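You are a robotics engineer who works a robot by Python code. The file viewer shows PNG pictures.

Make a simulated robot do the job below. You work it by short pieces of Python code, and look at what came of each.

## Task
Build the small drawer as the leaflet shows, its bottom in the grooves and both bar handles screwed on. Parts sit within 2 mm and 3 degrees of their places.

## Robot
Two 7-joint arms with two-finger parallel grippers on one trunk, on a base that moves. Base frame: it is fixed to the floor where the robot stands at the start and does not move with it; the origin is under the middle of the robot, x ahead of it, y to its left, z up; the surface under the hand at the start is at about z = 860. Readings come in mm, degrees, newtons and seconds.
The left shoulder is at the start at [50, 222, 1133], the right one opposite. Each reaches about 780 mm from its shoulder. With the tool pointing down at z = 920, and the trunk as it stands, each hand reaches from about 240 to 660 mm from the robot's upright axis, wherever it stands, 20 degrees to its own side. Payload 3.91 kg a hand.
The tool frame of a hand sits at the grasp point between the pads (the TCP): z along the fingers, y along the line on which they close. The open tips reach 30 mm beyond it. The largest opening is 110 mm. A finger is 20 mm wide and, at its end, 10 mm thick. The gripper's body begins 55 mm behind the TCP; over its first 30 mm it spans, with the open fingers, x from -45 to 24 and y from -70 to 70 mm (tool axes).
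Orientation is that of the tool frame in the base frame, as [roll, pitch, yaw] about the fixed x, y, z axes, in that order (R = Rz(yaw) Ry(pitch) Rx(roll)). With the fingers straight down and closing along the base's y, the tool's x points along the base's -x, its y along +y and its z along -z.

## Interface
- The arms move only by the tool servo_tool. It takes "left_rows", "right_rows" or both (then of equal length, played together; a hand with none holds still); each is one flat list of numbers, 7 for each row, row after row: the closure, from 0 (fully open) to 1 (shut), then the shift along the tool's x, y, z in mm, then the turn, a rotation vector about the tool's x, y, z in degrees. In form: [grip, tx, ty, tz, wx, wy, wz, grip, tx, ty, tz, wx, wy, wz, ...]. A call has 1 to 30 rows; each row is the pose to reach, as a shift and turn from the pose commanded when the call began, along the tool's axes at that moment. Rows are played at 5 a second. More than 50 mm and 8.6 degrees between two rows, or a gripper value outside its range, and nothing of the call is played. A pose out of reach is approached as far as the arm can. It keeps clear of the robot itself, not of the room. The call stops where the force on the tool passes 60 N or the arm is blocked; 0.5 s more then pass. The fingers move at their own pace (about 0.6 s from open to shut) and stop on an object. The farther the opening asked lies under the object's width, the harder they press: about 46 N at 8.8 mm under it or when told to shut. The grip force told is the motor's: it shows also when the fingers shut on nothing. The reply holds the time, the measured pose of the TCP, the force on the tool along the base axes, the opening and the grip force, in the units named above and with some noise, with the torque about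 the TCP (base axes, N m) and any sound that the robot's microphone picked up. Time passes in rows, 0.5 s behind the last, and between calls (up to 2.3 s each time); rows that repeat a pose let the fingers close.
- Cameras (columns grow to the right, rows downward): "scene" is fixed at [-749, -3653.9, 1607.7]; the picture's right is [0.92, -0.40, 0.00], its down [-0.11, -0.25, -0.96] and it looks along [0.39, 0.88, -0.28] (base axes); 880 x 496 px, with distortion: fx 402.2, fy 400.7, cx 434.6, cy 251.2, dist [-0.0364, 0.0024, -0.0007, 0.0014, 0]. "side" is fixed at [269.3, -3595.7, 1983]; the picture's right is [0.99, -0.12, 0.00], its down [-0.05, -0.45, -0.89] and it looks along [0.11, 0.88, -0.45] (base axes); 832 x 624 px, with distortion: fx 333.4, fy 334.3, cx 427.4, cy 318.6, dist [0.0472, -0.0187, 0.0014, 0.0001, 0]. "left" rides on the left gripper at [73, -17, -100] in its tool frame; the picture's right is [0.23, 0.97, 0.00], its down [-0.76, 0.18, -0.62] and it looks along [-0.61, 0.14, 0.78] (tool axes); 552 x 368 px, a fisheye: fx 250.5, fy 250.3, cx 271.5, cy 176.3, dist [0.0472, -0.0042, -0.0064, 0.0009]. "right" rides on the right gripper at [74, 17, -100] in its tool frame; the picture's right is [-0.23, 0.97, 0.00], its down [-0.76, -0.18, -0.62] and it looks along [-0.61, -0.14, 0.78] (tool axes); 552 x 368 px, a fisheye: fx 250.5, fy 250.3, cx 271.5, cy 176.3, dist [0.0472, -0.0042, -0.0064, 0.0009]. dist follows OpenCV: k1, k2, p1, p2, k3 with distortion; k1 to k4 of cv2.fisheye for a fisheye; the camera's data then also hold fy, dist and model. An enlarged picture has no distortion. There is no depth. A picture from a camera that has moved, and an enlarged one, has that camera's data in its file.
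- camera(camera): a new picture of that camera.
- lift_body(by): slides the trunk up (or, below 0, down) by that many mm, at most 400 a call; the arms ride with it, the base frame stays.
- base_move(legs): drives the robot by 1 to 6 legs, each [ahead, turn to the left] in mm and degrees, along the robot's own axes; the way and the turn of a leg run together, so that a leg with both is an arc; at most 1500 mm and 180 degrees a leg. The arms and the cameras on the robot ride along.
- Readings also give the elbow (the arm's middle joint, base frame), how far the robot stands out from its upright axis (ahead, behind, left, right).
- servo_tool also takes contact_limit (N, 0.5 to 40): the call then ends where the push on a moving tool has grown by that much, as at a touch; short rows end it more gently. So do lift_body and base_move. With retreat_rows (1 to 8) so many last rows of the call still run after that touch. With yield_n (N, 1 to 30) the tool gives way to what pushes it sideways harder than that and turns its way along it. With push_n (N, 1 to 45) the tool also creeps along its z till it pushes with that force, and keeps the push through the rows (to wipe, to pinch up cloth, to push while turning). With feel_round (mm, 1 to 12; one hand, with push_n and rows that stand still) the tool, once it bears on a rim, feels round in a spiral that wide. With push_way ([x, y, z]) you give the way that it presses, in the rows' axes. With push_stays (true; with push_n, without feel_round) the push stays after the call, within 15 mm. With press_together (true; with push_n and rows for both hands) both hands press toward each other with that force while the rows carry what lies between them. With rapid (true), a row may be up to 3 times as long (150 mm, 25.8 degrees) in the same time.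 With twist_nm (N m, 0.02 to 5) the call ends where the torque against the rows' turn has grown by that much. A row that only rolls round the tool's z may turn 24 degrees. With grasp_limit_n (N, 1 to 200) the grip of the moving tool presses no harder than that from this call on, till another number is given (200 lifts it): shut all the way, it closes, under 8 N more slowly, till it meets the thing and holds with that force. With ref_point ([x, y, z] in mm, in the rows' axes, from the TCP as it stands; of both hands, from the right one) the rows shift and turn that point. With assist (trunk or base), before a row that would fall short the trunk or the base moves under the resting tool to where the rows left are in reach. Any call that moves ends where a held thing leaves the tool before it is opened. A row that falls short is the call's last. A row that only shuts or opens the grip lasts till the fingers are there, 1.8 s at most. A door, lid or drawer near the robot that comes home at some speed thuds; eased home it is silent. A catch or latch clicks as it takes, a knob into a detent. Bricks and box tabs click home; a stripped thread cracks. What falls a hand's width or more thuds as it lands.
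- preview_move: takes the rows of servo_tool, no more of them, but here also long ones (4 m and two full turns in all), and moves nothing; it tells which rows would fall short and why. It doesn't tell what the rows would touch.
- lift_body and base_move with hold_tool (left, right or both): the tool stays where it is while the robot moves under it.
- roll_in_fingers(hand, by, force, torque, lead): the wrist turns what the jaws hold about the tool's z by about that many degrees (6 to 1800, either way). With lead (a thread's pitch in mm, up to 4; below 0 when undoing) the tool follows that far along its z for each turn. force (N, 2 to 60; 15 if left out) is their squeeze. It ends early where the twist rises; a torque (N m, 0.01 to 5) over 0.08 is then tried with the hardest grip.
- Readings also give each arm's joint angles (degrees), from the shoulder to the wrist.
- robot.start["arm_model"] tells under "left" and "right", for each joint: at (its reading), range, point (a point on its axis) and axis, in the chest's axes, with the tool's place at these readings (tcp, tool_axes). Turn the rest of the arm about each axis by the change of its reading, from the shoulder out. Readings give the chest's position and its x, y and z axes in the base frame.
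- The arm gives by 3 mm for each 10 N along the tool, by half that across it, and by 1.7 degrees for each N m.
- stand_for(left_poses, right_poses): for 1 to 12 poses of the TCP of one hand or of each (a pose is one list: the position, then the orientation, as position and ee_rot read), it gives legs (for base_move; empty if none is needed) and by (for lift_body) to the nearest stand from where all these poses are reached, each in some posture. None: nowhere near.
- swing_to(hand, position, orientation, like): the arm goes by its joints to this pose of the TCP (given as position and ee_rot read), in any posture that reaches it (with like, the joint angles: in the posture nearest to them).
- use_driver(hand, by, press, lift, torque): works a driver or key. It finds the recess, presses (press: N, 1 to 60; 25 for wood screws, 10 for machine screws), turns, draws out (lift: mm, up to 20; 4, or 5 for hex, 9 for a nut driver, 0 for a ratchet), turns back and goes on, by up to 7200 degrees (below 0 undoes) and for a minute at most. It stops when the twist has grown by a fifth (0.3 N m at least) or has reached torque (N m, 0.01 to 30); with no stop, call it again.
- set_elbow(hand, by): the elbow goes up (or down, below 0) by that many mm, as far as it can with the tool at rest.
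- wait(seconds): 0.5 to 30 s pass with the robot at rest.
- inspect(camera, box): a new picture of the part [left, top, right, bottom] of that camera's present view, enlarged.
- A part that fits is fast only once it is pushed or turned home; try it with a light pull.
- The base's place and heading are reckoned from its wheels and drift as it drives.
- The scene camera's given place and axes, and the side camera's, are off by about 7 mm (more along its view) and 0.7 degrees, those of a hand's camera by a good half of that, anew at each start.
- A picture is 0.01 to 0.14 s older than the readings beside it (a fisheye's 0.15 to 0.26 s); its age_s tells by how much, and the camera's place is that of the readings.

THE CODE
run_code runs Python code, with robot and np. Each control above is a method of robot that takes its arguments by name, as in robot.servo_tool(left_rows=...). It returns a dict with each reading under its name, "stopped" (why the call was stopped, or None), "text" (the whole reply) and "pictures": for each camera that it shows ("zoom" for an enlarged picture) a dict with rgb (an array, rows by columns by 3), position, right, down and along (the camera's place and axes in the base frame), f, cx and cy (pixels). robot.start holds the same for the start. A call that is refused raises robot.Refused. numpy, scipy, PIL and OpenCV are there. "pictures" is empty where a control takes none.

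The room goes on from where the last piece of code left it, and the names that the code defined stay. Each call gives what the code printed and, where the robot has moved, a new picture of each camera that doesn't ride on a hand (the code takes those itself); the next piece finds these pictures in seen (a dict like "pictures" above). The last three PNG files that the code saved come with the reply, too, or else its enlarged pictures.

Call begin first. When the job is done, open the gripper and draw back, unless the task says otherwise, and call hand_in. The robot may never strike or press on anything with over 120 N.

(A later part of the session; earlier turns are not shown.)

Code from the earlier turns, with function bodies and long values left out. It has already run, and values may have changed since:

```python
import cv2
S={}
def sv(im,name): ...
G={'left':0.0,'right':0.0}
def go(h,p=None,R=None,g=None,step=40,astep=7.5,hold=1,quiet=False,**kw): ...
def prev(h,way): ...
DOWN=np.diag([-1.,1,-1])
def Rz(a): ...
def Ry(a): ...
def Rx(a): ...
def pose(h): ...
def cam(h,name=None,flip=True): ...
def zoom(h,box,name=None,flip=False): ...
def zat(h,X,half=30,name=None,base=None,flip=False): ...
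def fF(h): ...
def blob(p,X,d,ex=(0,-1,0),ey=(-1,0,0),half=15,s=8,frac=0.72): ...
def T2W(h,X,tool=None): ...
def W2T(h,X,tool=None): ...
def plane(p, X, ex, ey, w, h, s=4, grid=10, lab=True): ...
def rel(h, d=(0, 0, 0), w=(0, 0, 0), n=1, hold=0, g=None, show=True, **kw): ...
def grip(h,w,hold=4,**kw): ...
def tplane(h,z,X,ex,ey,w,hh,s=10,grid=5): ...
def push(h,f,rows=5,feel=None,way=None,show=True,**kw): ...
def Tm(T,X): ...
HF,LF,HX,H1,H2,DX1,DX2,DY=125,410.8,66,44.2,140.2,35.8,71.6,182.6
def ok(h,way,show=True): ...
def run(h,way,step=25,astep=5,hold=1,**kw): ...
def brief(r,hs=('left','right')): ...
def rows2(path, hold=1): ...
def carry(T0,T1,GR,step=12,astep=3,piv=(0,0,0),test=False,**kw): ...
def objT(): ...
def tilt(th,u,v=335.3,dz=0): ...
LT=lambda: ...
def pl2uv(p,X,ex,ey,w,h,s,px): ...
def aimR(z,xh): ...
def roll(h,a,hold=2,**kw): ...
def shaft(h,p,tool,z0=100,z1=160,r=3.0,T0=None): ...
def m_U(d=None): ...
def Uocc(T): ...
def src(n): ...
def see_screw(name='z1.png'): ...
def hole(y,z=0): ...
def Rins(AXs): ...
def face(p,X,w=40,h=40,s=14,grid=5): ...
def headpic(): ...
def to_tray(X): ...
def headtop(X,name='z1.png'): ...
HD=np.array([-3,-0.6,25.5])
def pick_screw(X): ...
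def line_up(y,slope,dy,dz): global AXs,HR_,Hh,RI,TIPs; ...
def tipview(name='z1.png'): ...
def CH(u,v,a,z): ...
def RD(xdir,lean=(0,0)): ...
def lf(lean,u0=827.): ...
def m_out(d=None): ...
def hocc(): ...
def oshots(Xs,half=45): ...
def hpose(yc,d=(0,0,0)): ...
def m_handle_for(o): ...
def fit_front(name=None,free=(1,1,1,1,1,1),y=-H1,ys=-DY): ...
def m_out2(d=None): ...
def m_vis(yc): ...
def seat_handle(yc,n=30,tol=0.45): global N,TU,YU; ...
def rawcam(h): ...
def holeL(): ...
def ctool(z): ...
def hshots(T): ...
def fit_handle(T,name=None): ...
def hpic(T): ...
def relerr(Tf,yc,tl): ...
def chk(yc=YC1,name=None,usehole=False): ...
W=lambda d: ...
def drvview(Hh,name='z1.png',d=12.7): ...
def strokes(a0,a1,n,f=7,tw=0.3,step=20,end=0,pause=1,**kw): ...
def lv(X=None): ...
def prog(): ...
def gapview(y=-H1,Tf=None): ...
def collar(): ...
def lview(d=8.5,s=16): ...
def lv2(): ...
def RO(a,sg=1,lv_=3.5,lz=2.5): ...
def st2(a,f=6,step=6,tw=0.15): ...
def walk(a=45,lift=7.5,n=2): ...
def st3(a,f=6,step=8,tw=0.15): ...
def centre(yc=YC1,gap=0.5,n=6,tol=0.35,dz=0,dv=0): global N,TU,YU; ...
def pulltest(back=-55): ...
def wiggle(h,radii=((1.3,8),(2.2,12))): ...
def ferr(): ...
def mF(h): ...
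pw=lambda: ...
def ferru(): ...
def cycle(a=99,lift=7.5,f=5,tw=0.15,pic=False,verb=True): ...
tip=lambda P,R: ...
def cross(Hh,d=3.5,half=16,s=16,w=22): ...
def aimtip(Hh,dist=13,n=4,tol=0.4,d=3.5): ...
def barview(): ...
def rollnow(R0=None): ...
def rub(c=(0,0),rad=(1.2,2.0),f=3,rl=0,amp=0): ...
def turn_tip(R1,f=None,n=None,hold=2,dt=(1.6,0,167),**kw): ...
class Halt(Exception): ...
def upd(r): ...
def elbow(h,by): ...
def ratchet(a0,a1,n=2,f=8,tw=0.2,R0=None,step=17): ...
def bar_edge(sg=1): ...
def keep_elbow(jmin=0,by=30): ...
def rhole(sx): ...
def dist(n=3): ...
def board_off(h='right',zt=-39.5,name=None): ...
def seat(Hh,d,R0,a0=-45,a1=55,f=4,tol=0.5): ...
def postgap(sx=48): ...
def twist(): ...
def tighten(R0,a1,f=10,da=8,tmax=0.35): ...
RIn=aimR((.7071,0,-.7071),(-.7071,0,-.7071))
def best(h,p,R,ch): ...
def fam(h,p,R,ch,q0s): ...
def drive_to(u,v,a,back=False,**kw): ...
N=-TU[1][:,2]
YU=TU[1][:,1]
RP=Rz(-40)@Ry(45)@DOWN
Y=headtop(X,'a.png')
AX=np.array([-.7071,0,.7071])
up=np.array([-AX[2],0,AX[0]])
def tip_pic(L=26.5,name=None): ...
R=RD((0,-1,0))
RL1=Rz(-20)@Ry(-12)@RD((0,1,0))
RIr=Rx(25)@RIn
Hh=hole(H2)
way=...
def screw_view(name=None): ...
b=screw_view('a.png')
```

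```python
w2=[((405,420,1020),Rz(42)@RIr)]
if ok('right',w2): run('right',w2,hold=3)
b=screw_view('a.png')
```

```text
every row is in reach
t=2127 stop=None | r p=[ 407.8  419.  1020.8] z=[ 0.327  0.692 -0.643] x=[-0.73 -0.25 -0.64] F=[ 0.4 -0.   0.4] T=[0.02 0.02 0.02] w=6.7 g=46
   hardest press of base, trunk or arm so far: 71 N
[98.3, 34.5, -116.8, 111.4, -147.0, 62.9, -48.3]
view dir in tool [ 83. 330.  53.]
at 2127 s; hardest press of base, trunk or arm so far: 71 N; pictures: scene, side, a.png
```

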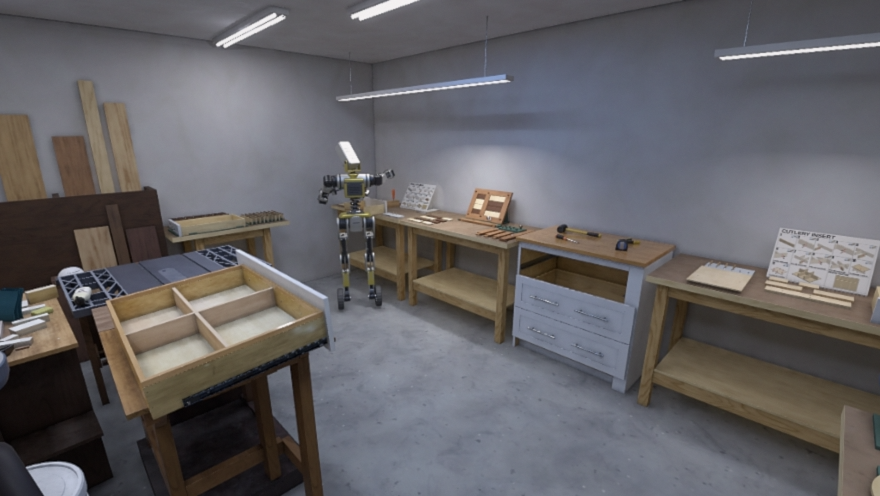

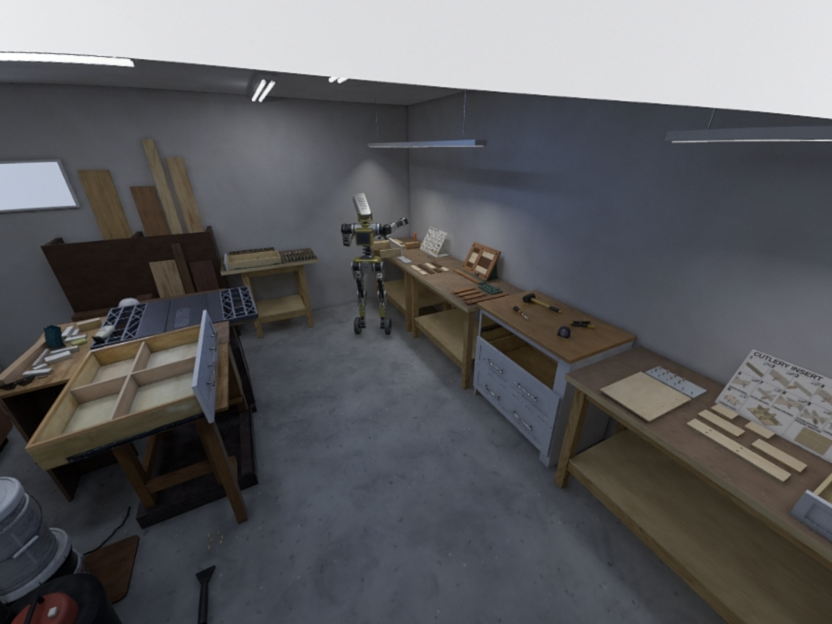

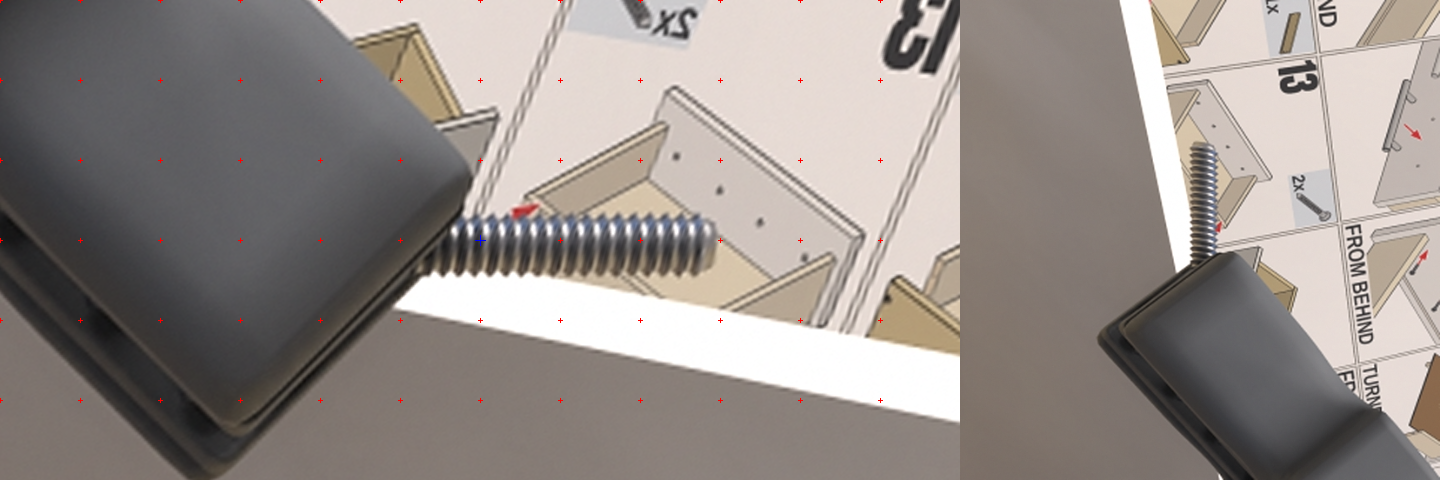

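```python
TIP=HD+[0,0.55,0]-0.4*up+AX*26.5
RIr=Rz(np.degrees(np.arctan2(N[1],N[0])))@Rx(25)@RIn
def to_hole(y,TIP,RI):
    global Hh
    Hh=hole(y); U_=RI@up
    way=[(Hh-RI@TIP-N*40+U_*75,RI),(Hh-RI@TIP-N*12+U_*26,RI)]
    if not ok('right',way): return
    run('right',way,hold=3); es=[]
    a=zat('right',Hh,30); H_,dd,im=blob(a,Hh,4.7,-YU,(0,0,-1),half=8); sv(face(a,Hh),'a.png')
    if H_ is None: print('no hole'); return
    e=H_-Tm(ctool(a),TIP); print('hole',H_,dd,'e',e); return e
e=to_hole(H2,TIP,RIr); zoom('side',[345,205,425,275],'b.png')
```

```text
every row is in reach
t=2131 stop=None | r p=[431.9 466.1 961.8] z=[ 0.708  0.297 -0.641] x=[-0.71  0.3  -0.64] F=[ 0.3 -0.4 -0.3] T=[-0.   -0.03 -0.02] w=6.7 g=46
   hardest press of base, trunk or arm so far: 71 N
[85.2, 10.2, -112.1, 74.4, -136.8, 85.3, -29.8]
no hole
at 2131 s; hardest press of base, trunk or arm so far: 71 N; pictures: scene, side, a.png, b.png
```

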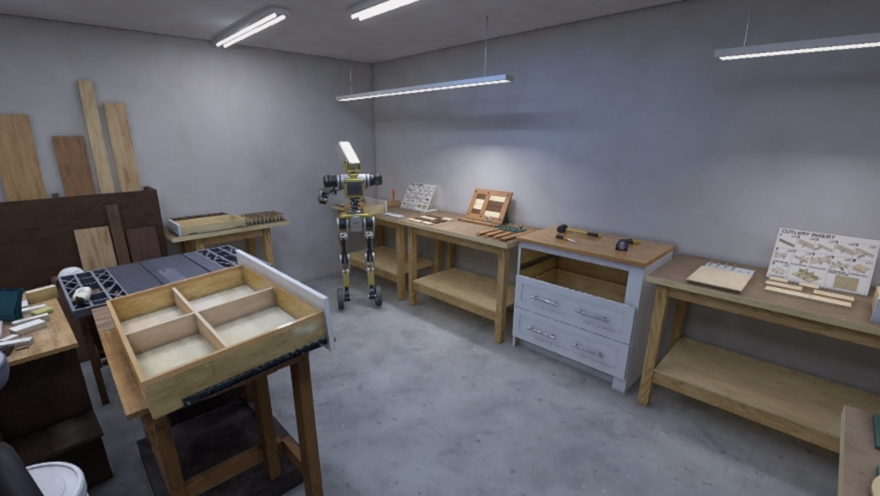

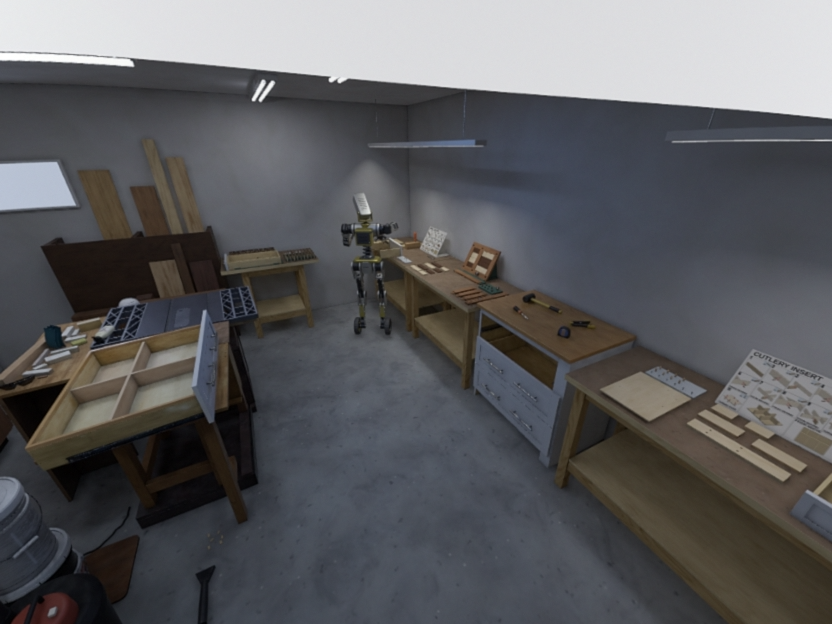

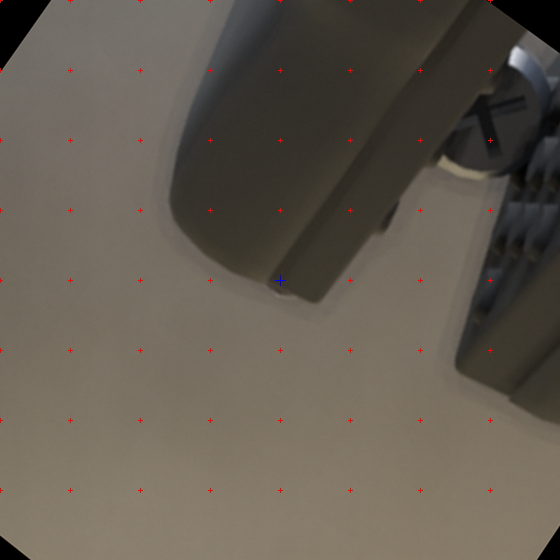

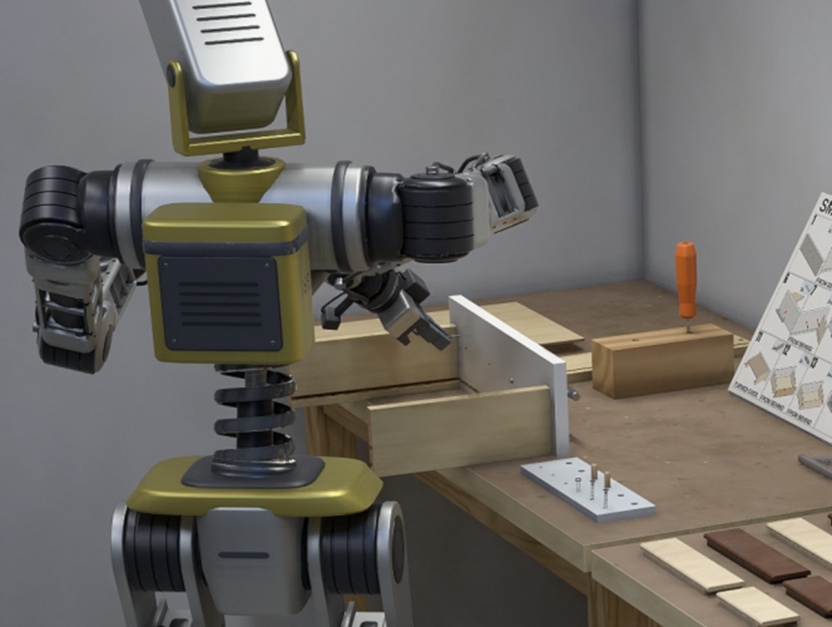

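```python
def meas_hole():
    a=zat('right',Hh,30); H_,dd,im=blob(a,Hh,4.7,-YU,(0,0,-1),half=8); sv(face(a,Hh),'a.png')
    if H_ is None: print('no hole'); return
    e=H_-Tm(ctool(a),TIP); print('hole',H_,dd,'e',e); return e
def tipcheck(name='b.png'):
    b=zat('left',Hh-N*6,12); im=plane(b,Hh,-YU,(0,0,-1),40,30,18,5); sv(np.hstack([im,cv2.resize(b['rgb'],(540,540))]),name); print('cam rel',b['position']-Hh)
rel('right',RIr@up*10,n=2,hold=3,show=False)
e=meas_hole()
if e is not None:
    rel('right',e-N*3,n=4,hold=3,contact_limit=2.5); tipcheck()
```

```text
hole [489.06 484.03 925.58] 4.742423736410894 e [ 10.89  14.75 -29.61]
t=2134 stop=None | r p=[440.8 477.  941.8] z=[ 0.709  0.298 -0.64 ] x=[-0.71  0.3  -0.64] F=[ 0.6  0.8 -0.5] T=[ 0.03 -0.02 -0.02] w=6.7 g=45
   hardest press of base, trunk or arm so far: 71 N
cam rel [-323.05  173.99  149.34]
at 2134 s; hardest press of base, trunk or arm so far: 71 N; pictures: scene, side, a.png, b.png
```

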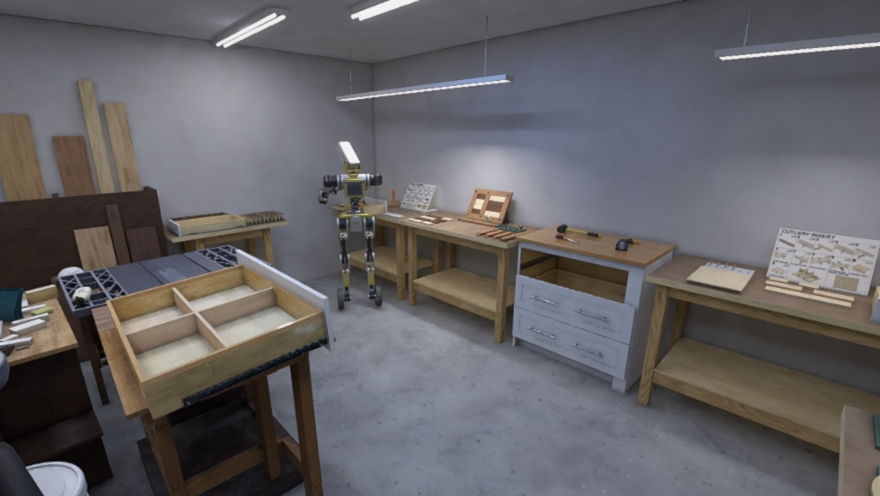

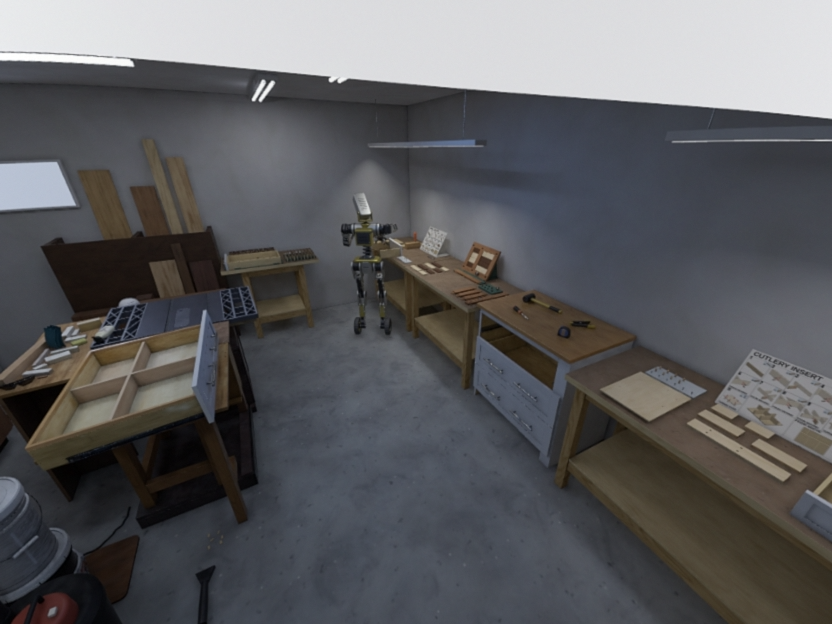

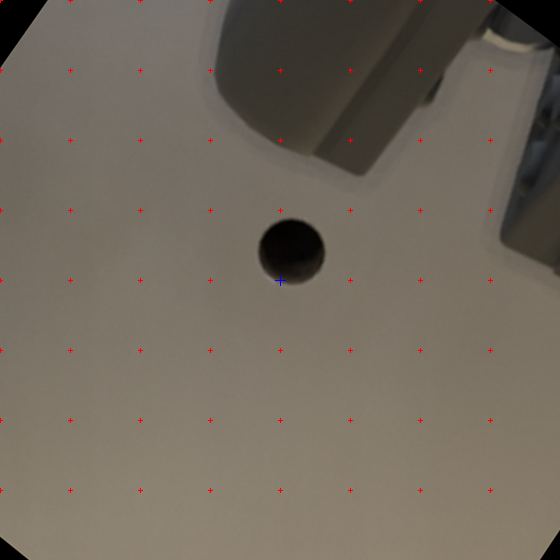

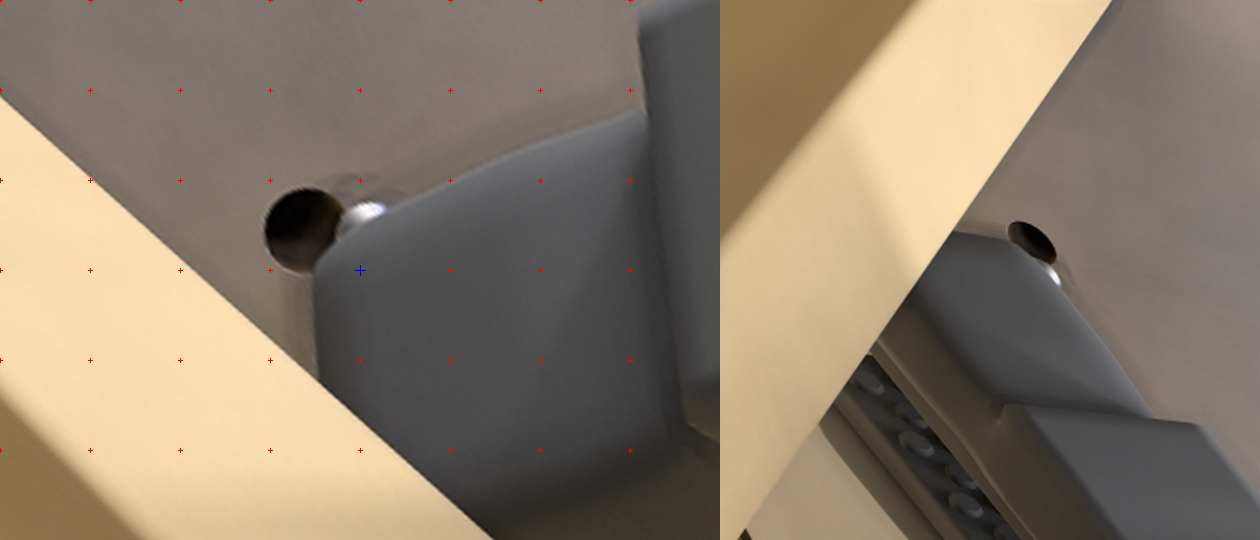

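```python
rel('right',W((-2.5,0,0)),hold=1,show=False); rel('right',W((2.5,1.7,-1.3)),n=2,hold=3); tipcheck()
```

```text
t=2136 stop=None | r p=[440.  480.8 938.8] z=[ 0.709  0.298 -0.64 ] x=[-0.71  0.3  -0.64] F=[-1.1 -0.9 -0.1] T=[ 0.02 -0.02  0.03] w=6.7 g=46
   hardest press of base, trunk or arm so far: 71 N
cam rel [-322.96  173.96  149.34]
at 2136 s; hardest press of base, trunk or arm so far: 71 N; pictures: scene, side, b.png
```

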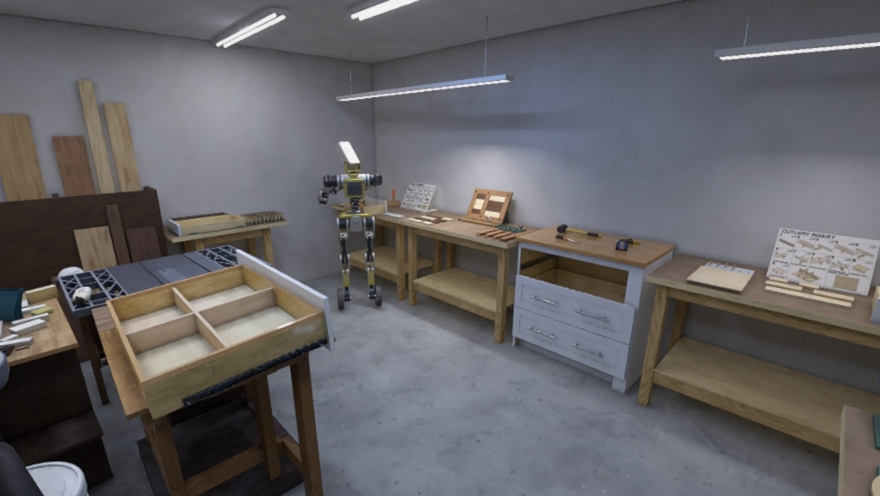

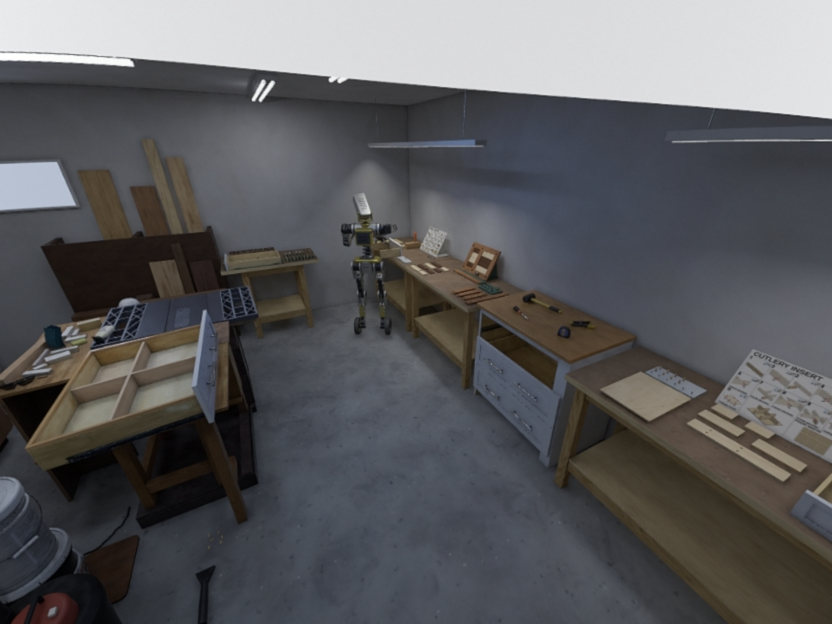

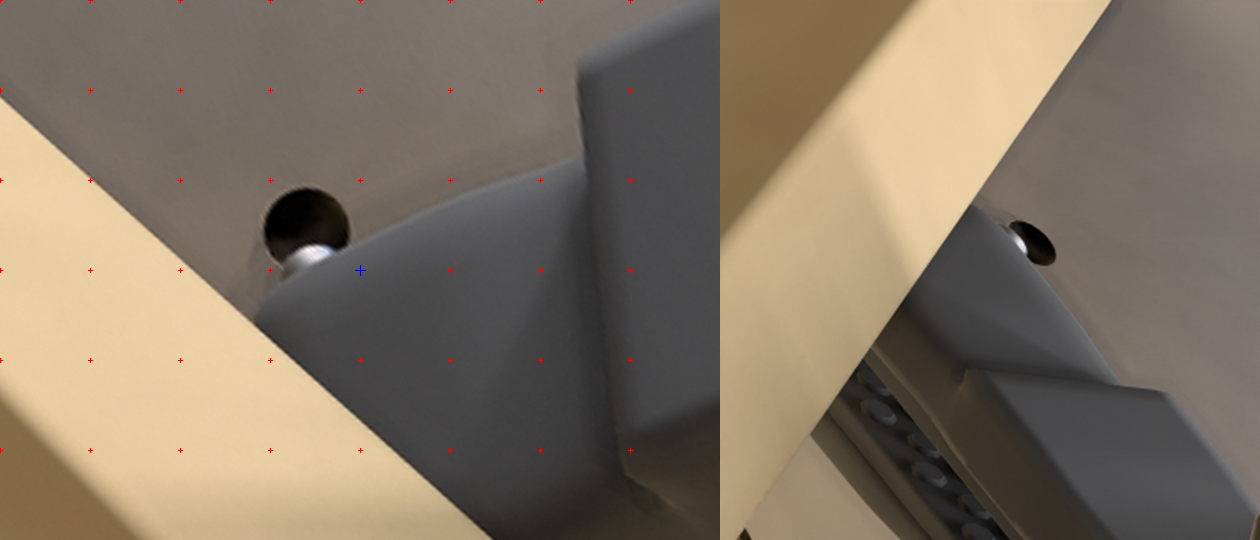

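```python
rel('right',W((-2.5,0,0)),hold=1,show=False); rel('right',W((2.8,-1.1,0.95)),n=2,hold=3); tipcheck()
```

```text
t=2138 stop=None | r p=[440.5 478.1 939.8] z=[ 0.708  0.297 -0.641] x=[-0.71  0.3  -0.64] F=[-1.5  0.2  0.9] T=[0.03 0.01 0.  ] w=6.7 g=46
   hardest press of base, trunk or arm so far: 71 N
cam rel [-322.96  173.96  149.34]
at 2138 s; hardest press of base, trunk or arm so far: 71 N; pictures: scene, side, b.png
```

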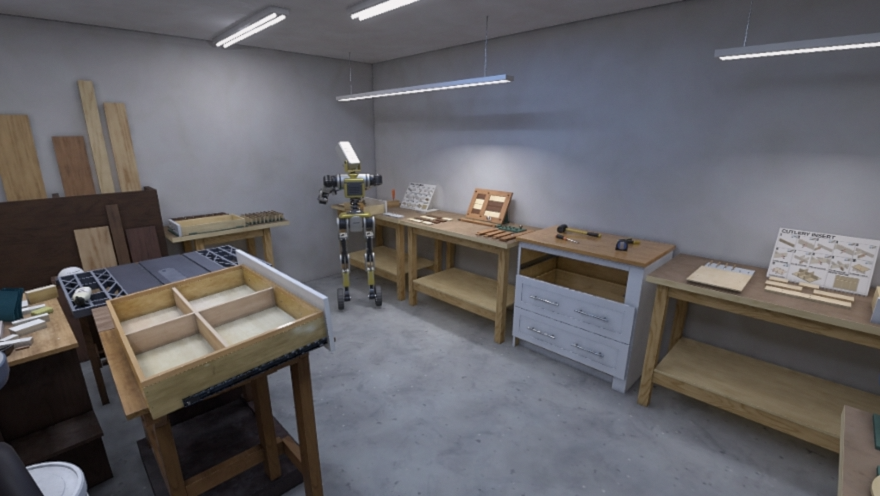

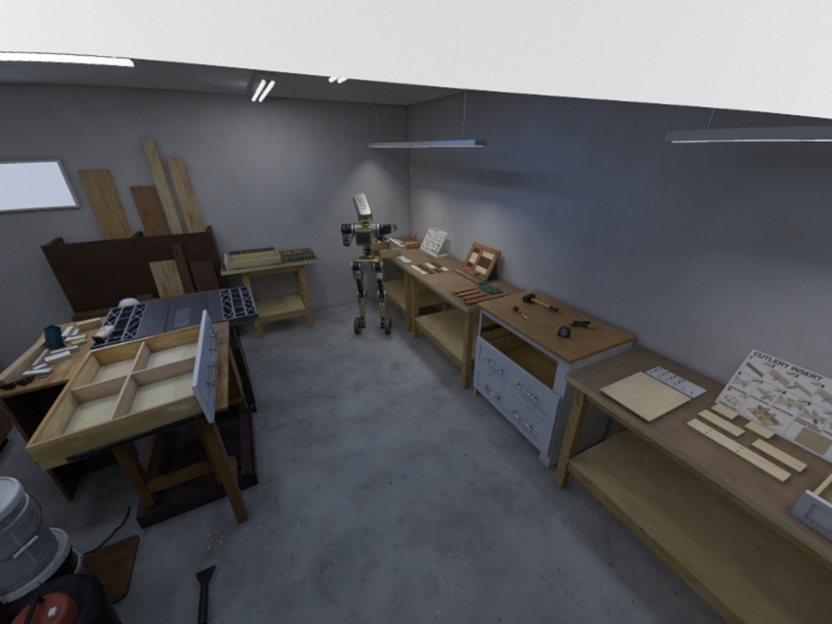

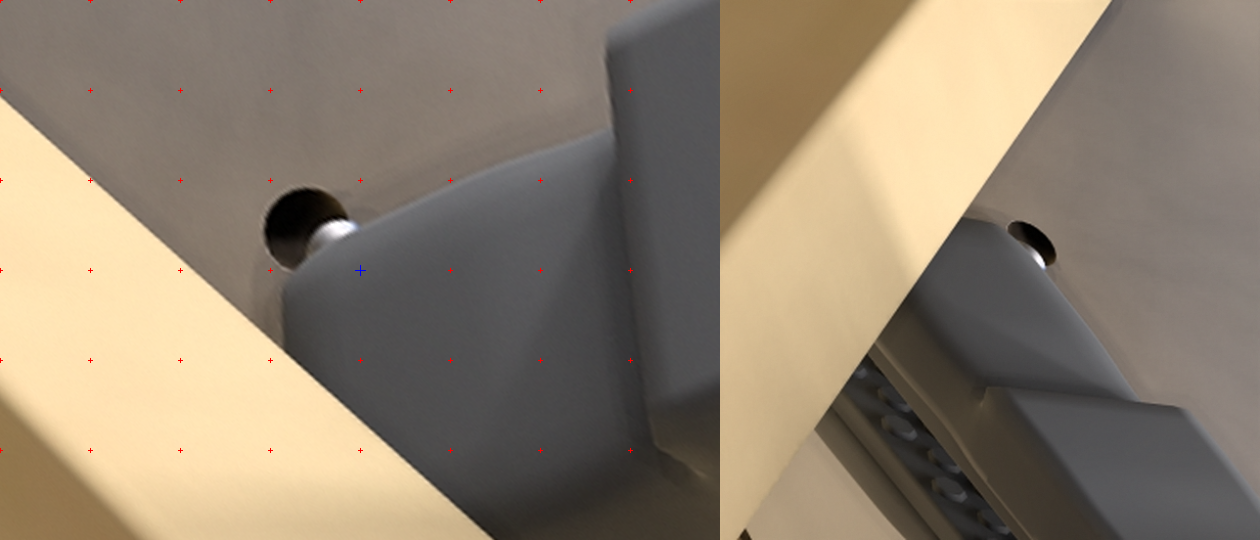

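```python
p0=pose('right')[0]
r=push('right',2.5,rows=8,way=N); print(pose('right')[0]-p0); tipcheck()
```

```text
t=2140 stop=None | r p=[446.3 479.1 942. ] z=[ 0.706  0.301 -0.641] x=[-0.71  0.3  -0.64] F=[-1.8  0.8 -1.3] T=[0.03 0.02 0.04] w=6.7 g=46
   hardest press of base, trunk or arm so far: 71 N
[5.78 0.98 2.2 ]
cam rel [-323.24  174.06  149.34]
at 2140 s; hardest press of base, trunk or arm so far: 71 N; pictures: scene, side, b.png
```

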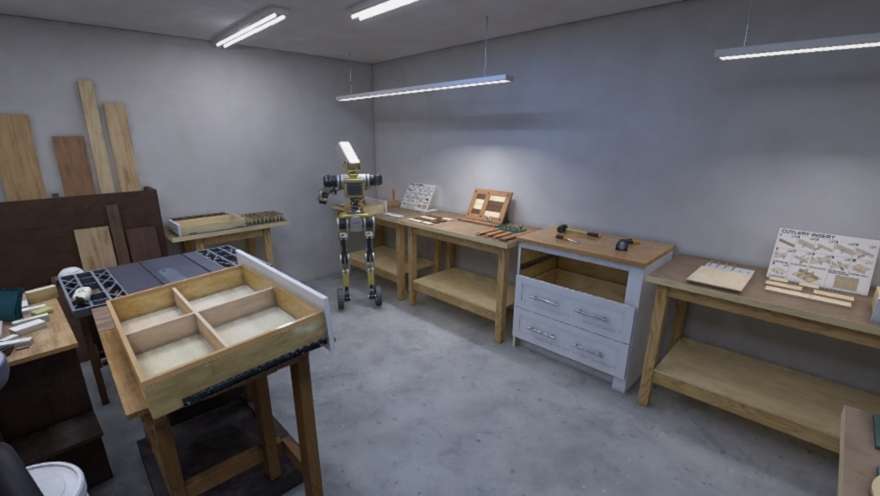

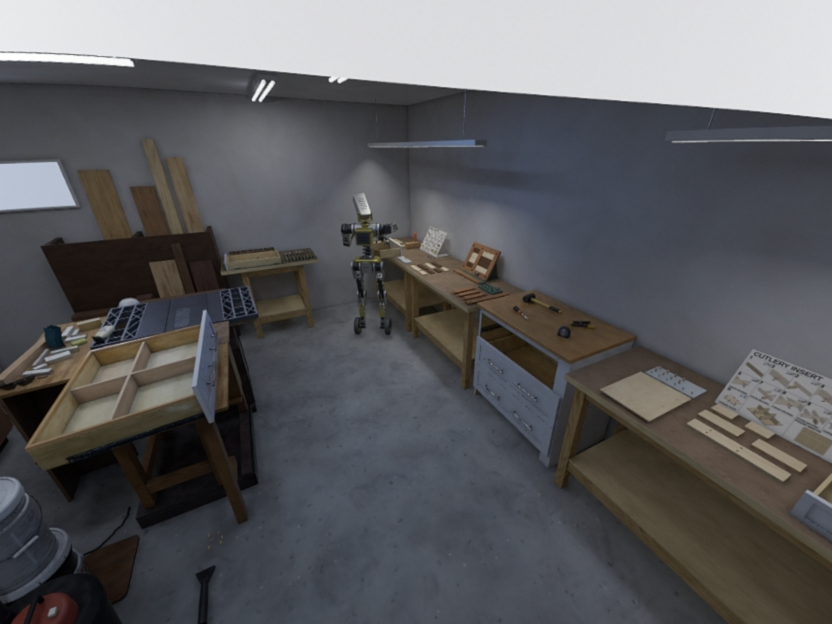

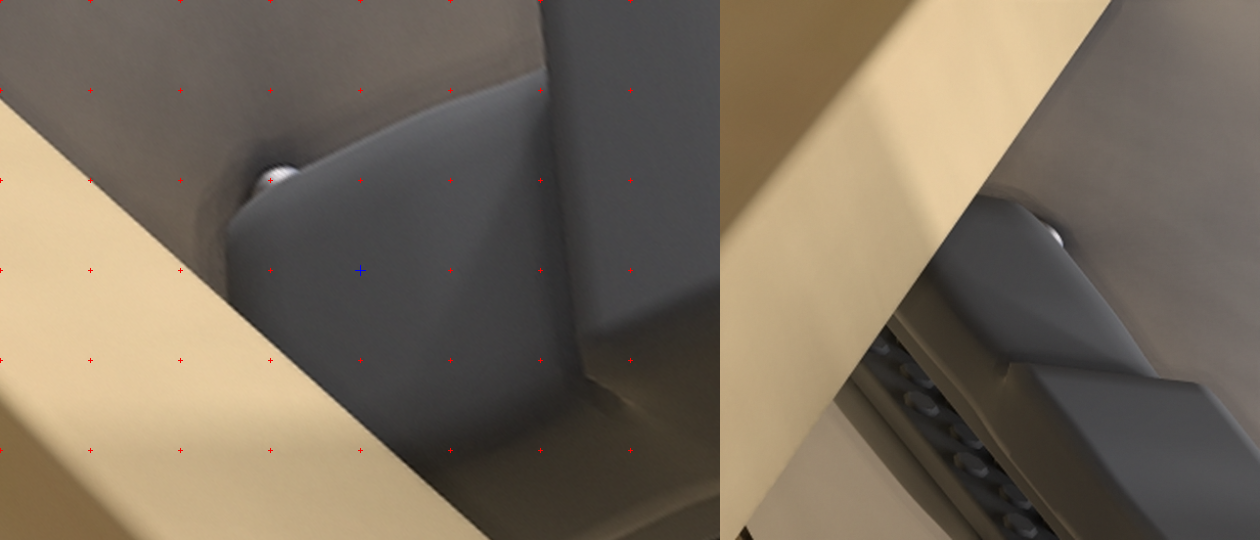

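```python
def slide(h,d,f=1.5,n=6,hold=4,way=None):
    R0=pose(h)[1]; rows=[]; d=R0.T@np.array(d,float)
    for i in list(range(1,n+1))+[n]*hold: rows+=[float(G[h])]+[float(x) for x in d*i/n]+[0,0,0]
    r=upd(robot.servo_tool(**{h+'_rows':rows},push_n=f,push_way=[float(x) for x in R0.T@(N if way is None else np.array(way,float))])); brief(r,(h,)); return r
r=slide('right',W((0,-1.3,-2.0)),f=1.8); print(pose('right')[0]-p0); tipcheck()
```

```text
t=2142 stop=None | r p=[449.5 477.1 939.1] z=[ 0.708  0.297 -0.641] x=[-0.71  0.3  -0.64] F=[ 0.1 -0.   0.1] T=[-0.02 -0.    0.02] w=6.7 g=45
   hardest press of base, trunk or arm so far: 71 N
[ 9.02 -0.94 -0.7 ]
cam rel [-322.96  173.96  149.34]
at 2142 s; hardest press of base, trunk or arm so far: 71 N; pictures: scene, side, b.png
```

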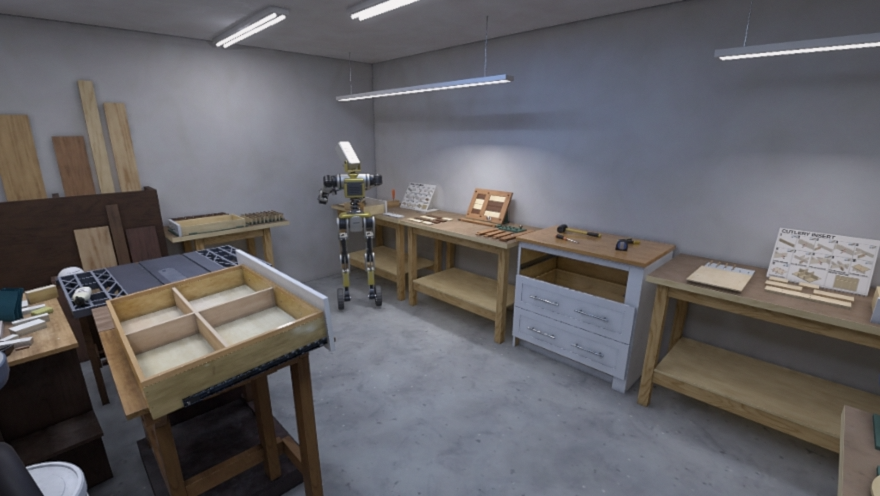

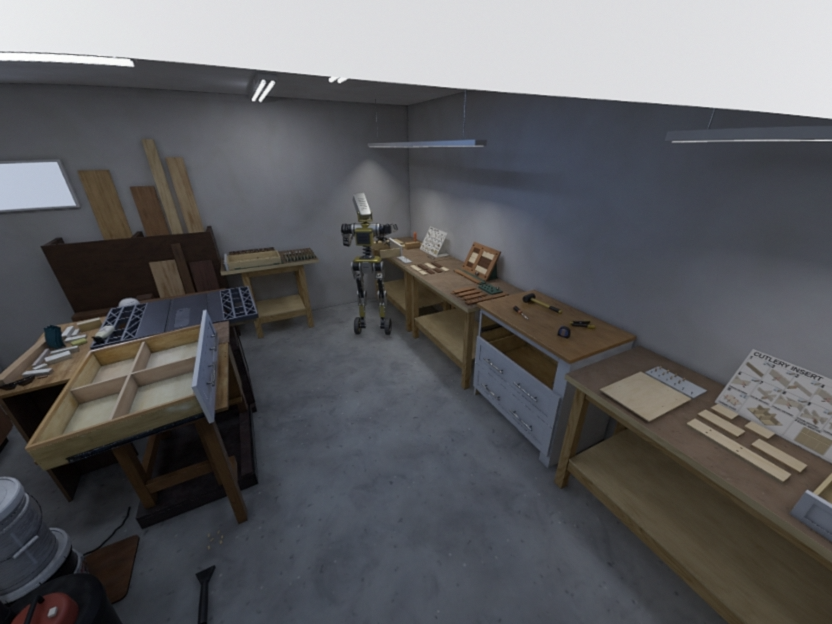

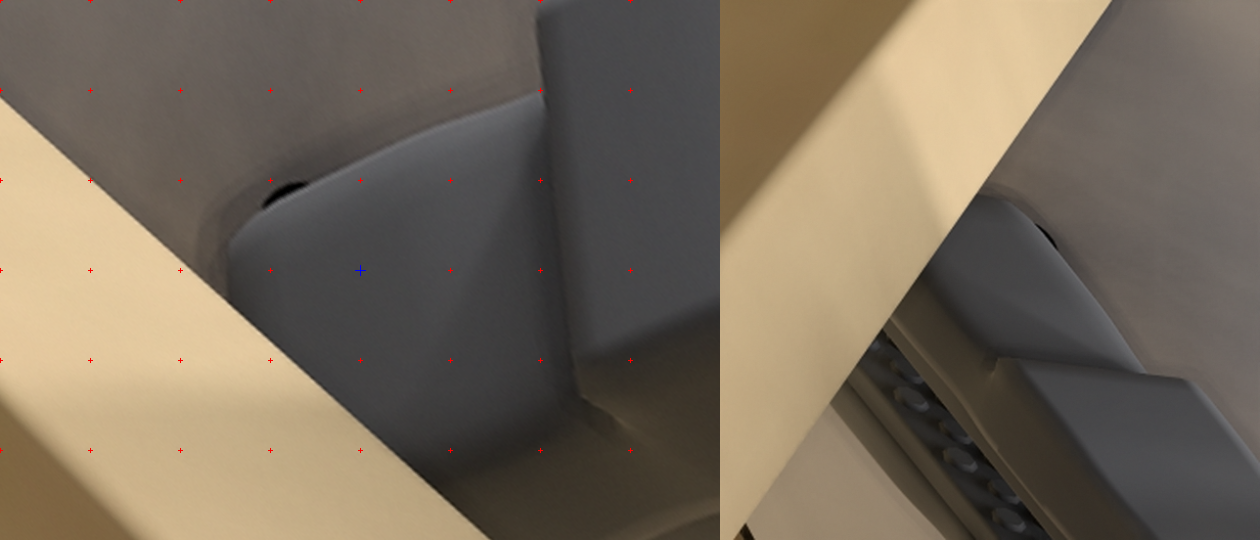

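```python
for i in range(4):
    r=push('right',2.3,rows=6,way=N); d=(pose('right')[0]-p0)@N; print(d)
    if d>19.5 or -fF('right')@N>1.8: break
```

```text
t=2143 stop=None | r p=[455.4 477.1 939.7] z=[ 0.708  0.297 -0.641] x=[-0.71  0.3  -0.64] F=[-0.8 -1.3 -0.1] T=[0.01 0.02 0.01] w=6.7 g=46
   hardest press of base, trunk or arm so far: 71 N
14.970148281972218
t=2145 stop=None | r p=[460.6 477.5 939.9] z=[ 0.708  0.295 -0.641] x=[-0.71  0.3  -0.64] F=[-0.4  0.1  0.9] T=[ 0.01  0.02 -0.03] w=6.7 g=46
   hardest press of base, trunk or arm so far: 71 N
20.104139060008375
at 2145 s; hardest press of base, trunk or arm so far: 71 N; pictures: scene, side
```

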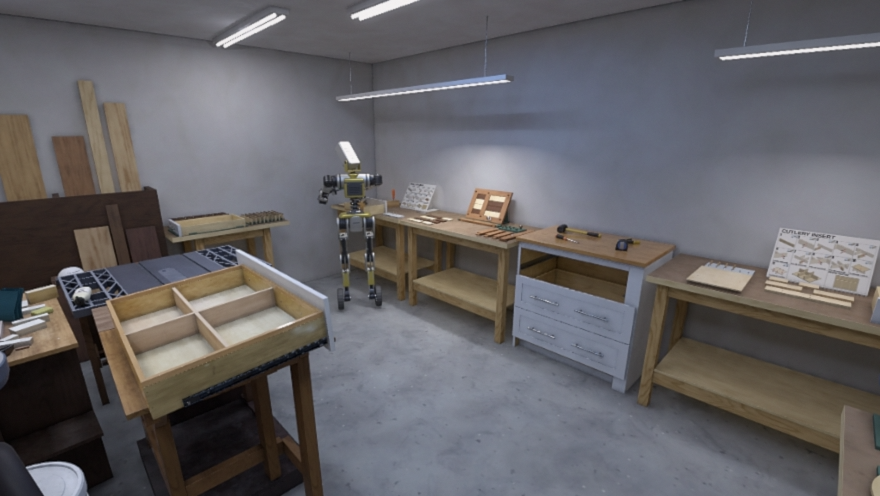

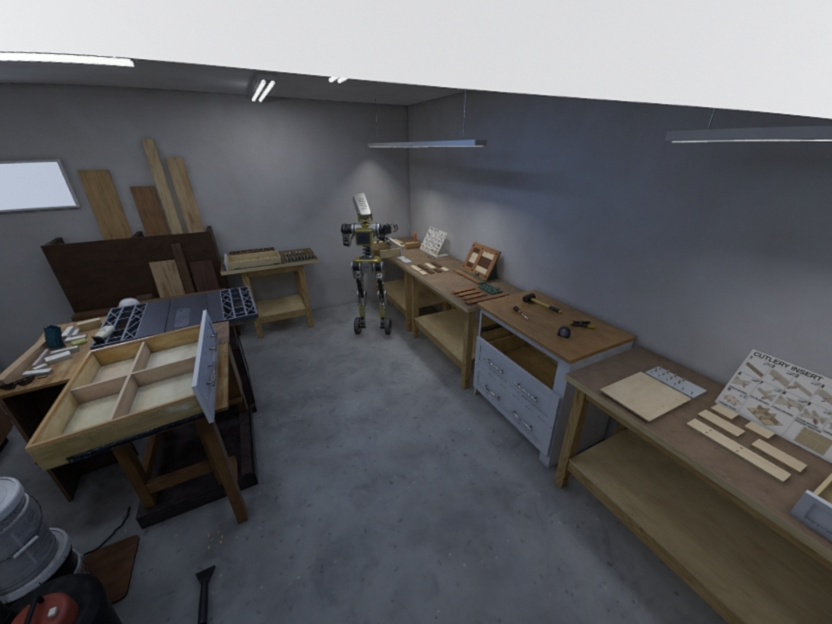

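```python
r=rel('right',N*2,n=2,hold=2,contact_limit=2.5); pin=pose('right')[0]; print(pin,np.array([489.06,484.03,925.58])-RIr@TIP)
grip('right',18,hold=3,show=False); rel('right',-pose('right')[1][:,2]*40,n=4,hold=1,show=False); tipcheck('a.png')
X=np.array([444.5,-47.0,884.7])
way=[((420,350,1030),RIr),((440,290,1070),Rz(-20)@Rx(15)@Ry(-20)@DOWN),((480,200,1090),Rz(-60)@DOWN),((520,20,1040),Rz(-50)@Ry(25)@DOWN),(X-RP@HD+[0,0,50],RP),(X-RP@HD+[0,0,22],RP)]
if ok('right',way): run('right',way,hold=1)
Y=headtop(X,'b.png')
```

```text
t=2146 stop=None | r p=[461.7 477.5 938.4] z=[ 0.708  0.295 -0.641] x=[-0.71  0.3  -0.64] F=[ 0.2 -0.5 -0.1] T=[ 0.01 -0.01  0.03] w=6.7 g=47
   hardest press of base, trunk or arm so far: 71 N
[461.66 477.5  938.4 ] [442.39 477.28 940.38]
cam rel [-322.96  173.95  149.44]
every row is in reach
t=2159 stop=None | r p=[457.7 -59.7 926.9] z=[-0.539  0.455 -0.708] x=[-0.54  0.45  0.71] F=[-0.3  0.3  0.5] T=[ 0.02 -0.01 -0.02] w=17.6 g=0
   hardest press of base, trunk or arm so far: 71 N
[95.6, 132.1, -127.5, 115.6, -60.7, 69.4, -109.5]
tries 0 t=2160 stop=None | r p=[456.6 -56.  915.8] z=[-0.539  0.454 -0.71 ] x=[-0.55  0.45  0.7 ] F=[ 0.7 -0.5  0.3] T=[ 0.02 -0.01  0.04] w=17.6 g=0
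   hardest press of base, trunk or arm so far: 71 N
head [445.12 -46.33 884.7 ] dia 6.210086441040039
at 2160 s; hardest press of base, trunk or arm so far: 71 N; pictures: scene, side, a.png, b.png
```

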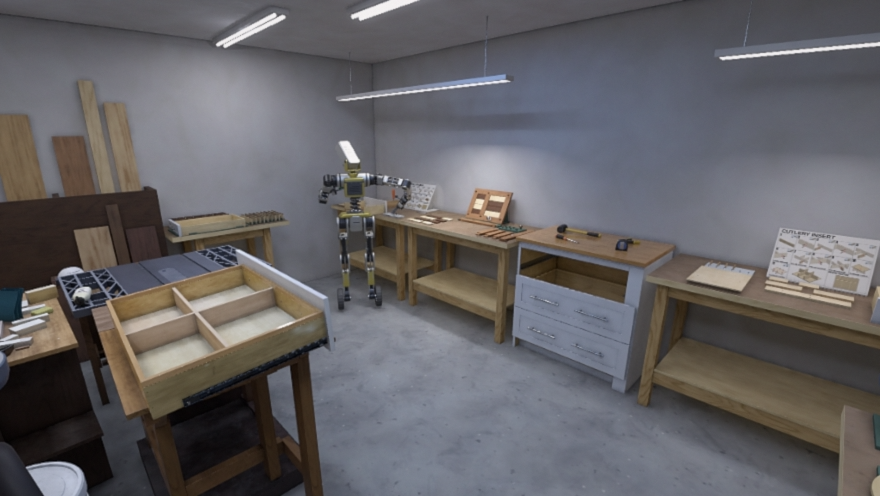

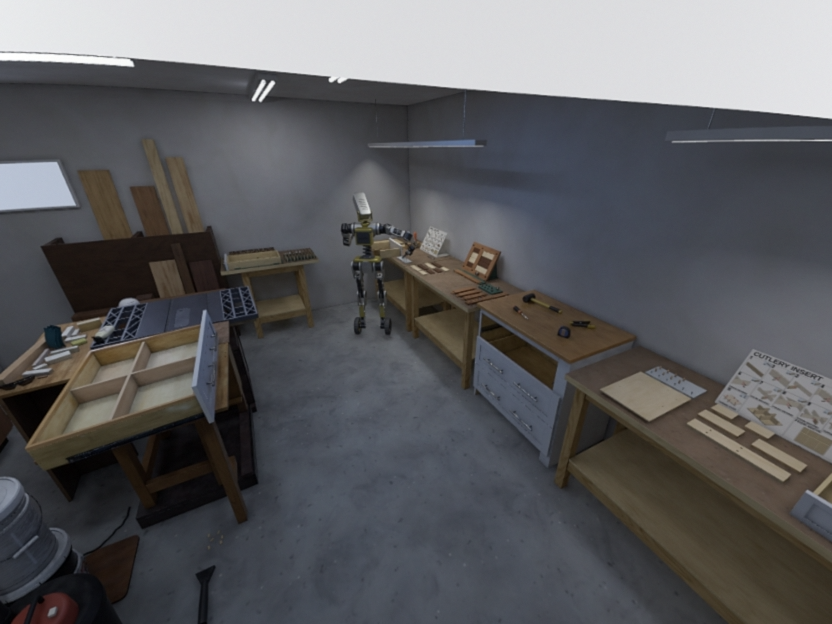

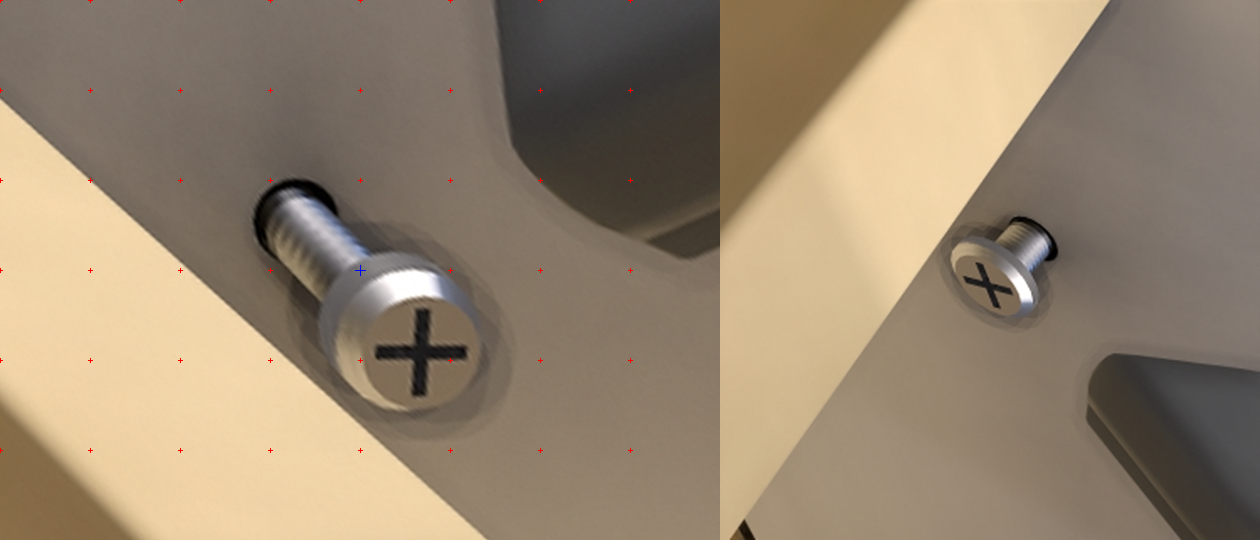

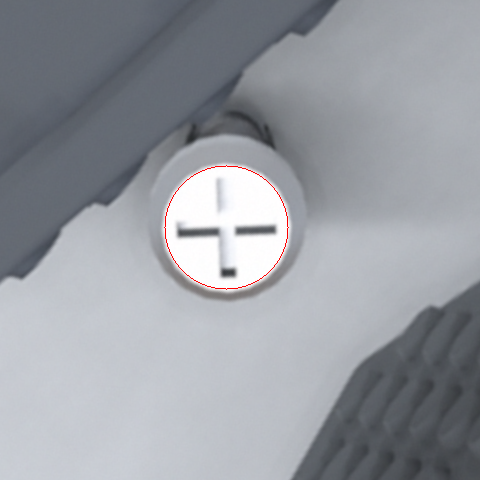

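```python
pick_screw(Y); i0=tip_pic()[:,540:]
way=[((500,30,1070),Rz(-55)@Ry(20)@DOWN),((470,200,1090),Rz(-60)@DOWN),((440,290,1070),Rz(-20)@Rx(15)@Ry(-20)@DOWN),((420,350,1030),RIr),((405,420,1020),Rz(42)@RIr)]
if ok('right',way): run('right',way,hold=2)
b=screw_view('a.png'); sv(i0,'b.png')
```

```text
tries 9 t=2167 stop=None | r p=[457.5 -56.7 905.8] z=[-0.54   0.452 -0.71 ] x=[-0.55  0.45  0.7 ] F=[ 0.9 -0.3  0.5] T=[-0.01 -0.02  0.03] w=17.6 g=0
   hardest press of base, trunk or arm so far: 71 N
t=2169 stop=None | r p=[457.5 -56.6 905.8] z=[-0.54   0.452 -0.71 ] x=[-0.55  0.45  0.7 ] F=[-0.1  0.4 -0.1] T=[ 0.01 -0.01 -0.05] w=6.4 g=46
   hardest press of base, trunk or arm so far: 71 N
t=2171 stop=None | r p=[458.3 -55.5 960.3] z=[-0.541  0.451 -0.71 ] x=[-0.55  0.45  0.7 ] F=[-0.1 -1.2  0.4] T=[ 0.02 -0.03 -0.01] w=6.4 g=46
   hardest press of base, trunk or arm so far: 71 N
every row is in reach
t=2182 stop=None | r p=[ 405.6  420.1 1021.4] z=[ 0.326  0.697 -0.638] x=[-0.73 -0.25 -0.64] F=[-0.1  0.  -0.2] T=[ 0.05 -0.02  0.  ] w=6.4 g=46
   hardest press of base, trunk or arm so far: 71 N
[96.1, 34.5, -115.8, 110.9, -148.9, 63.1, -48.5]
view dir in tool [ 82. 328.  55.]
at 2182 s; hardest press of base, trunk or arm so far: 71 N; pictures: scene, side, a.png, b.png
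```

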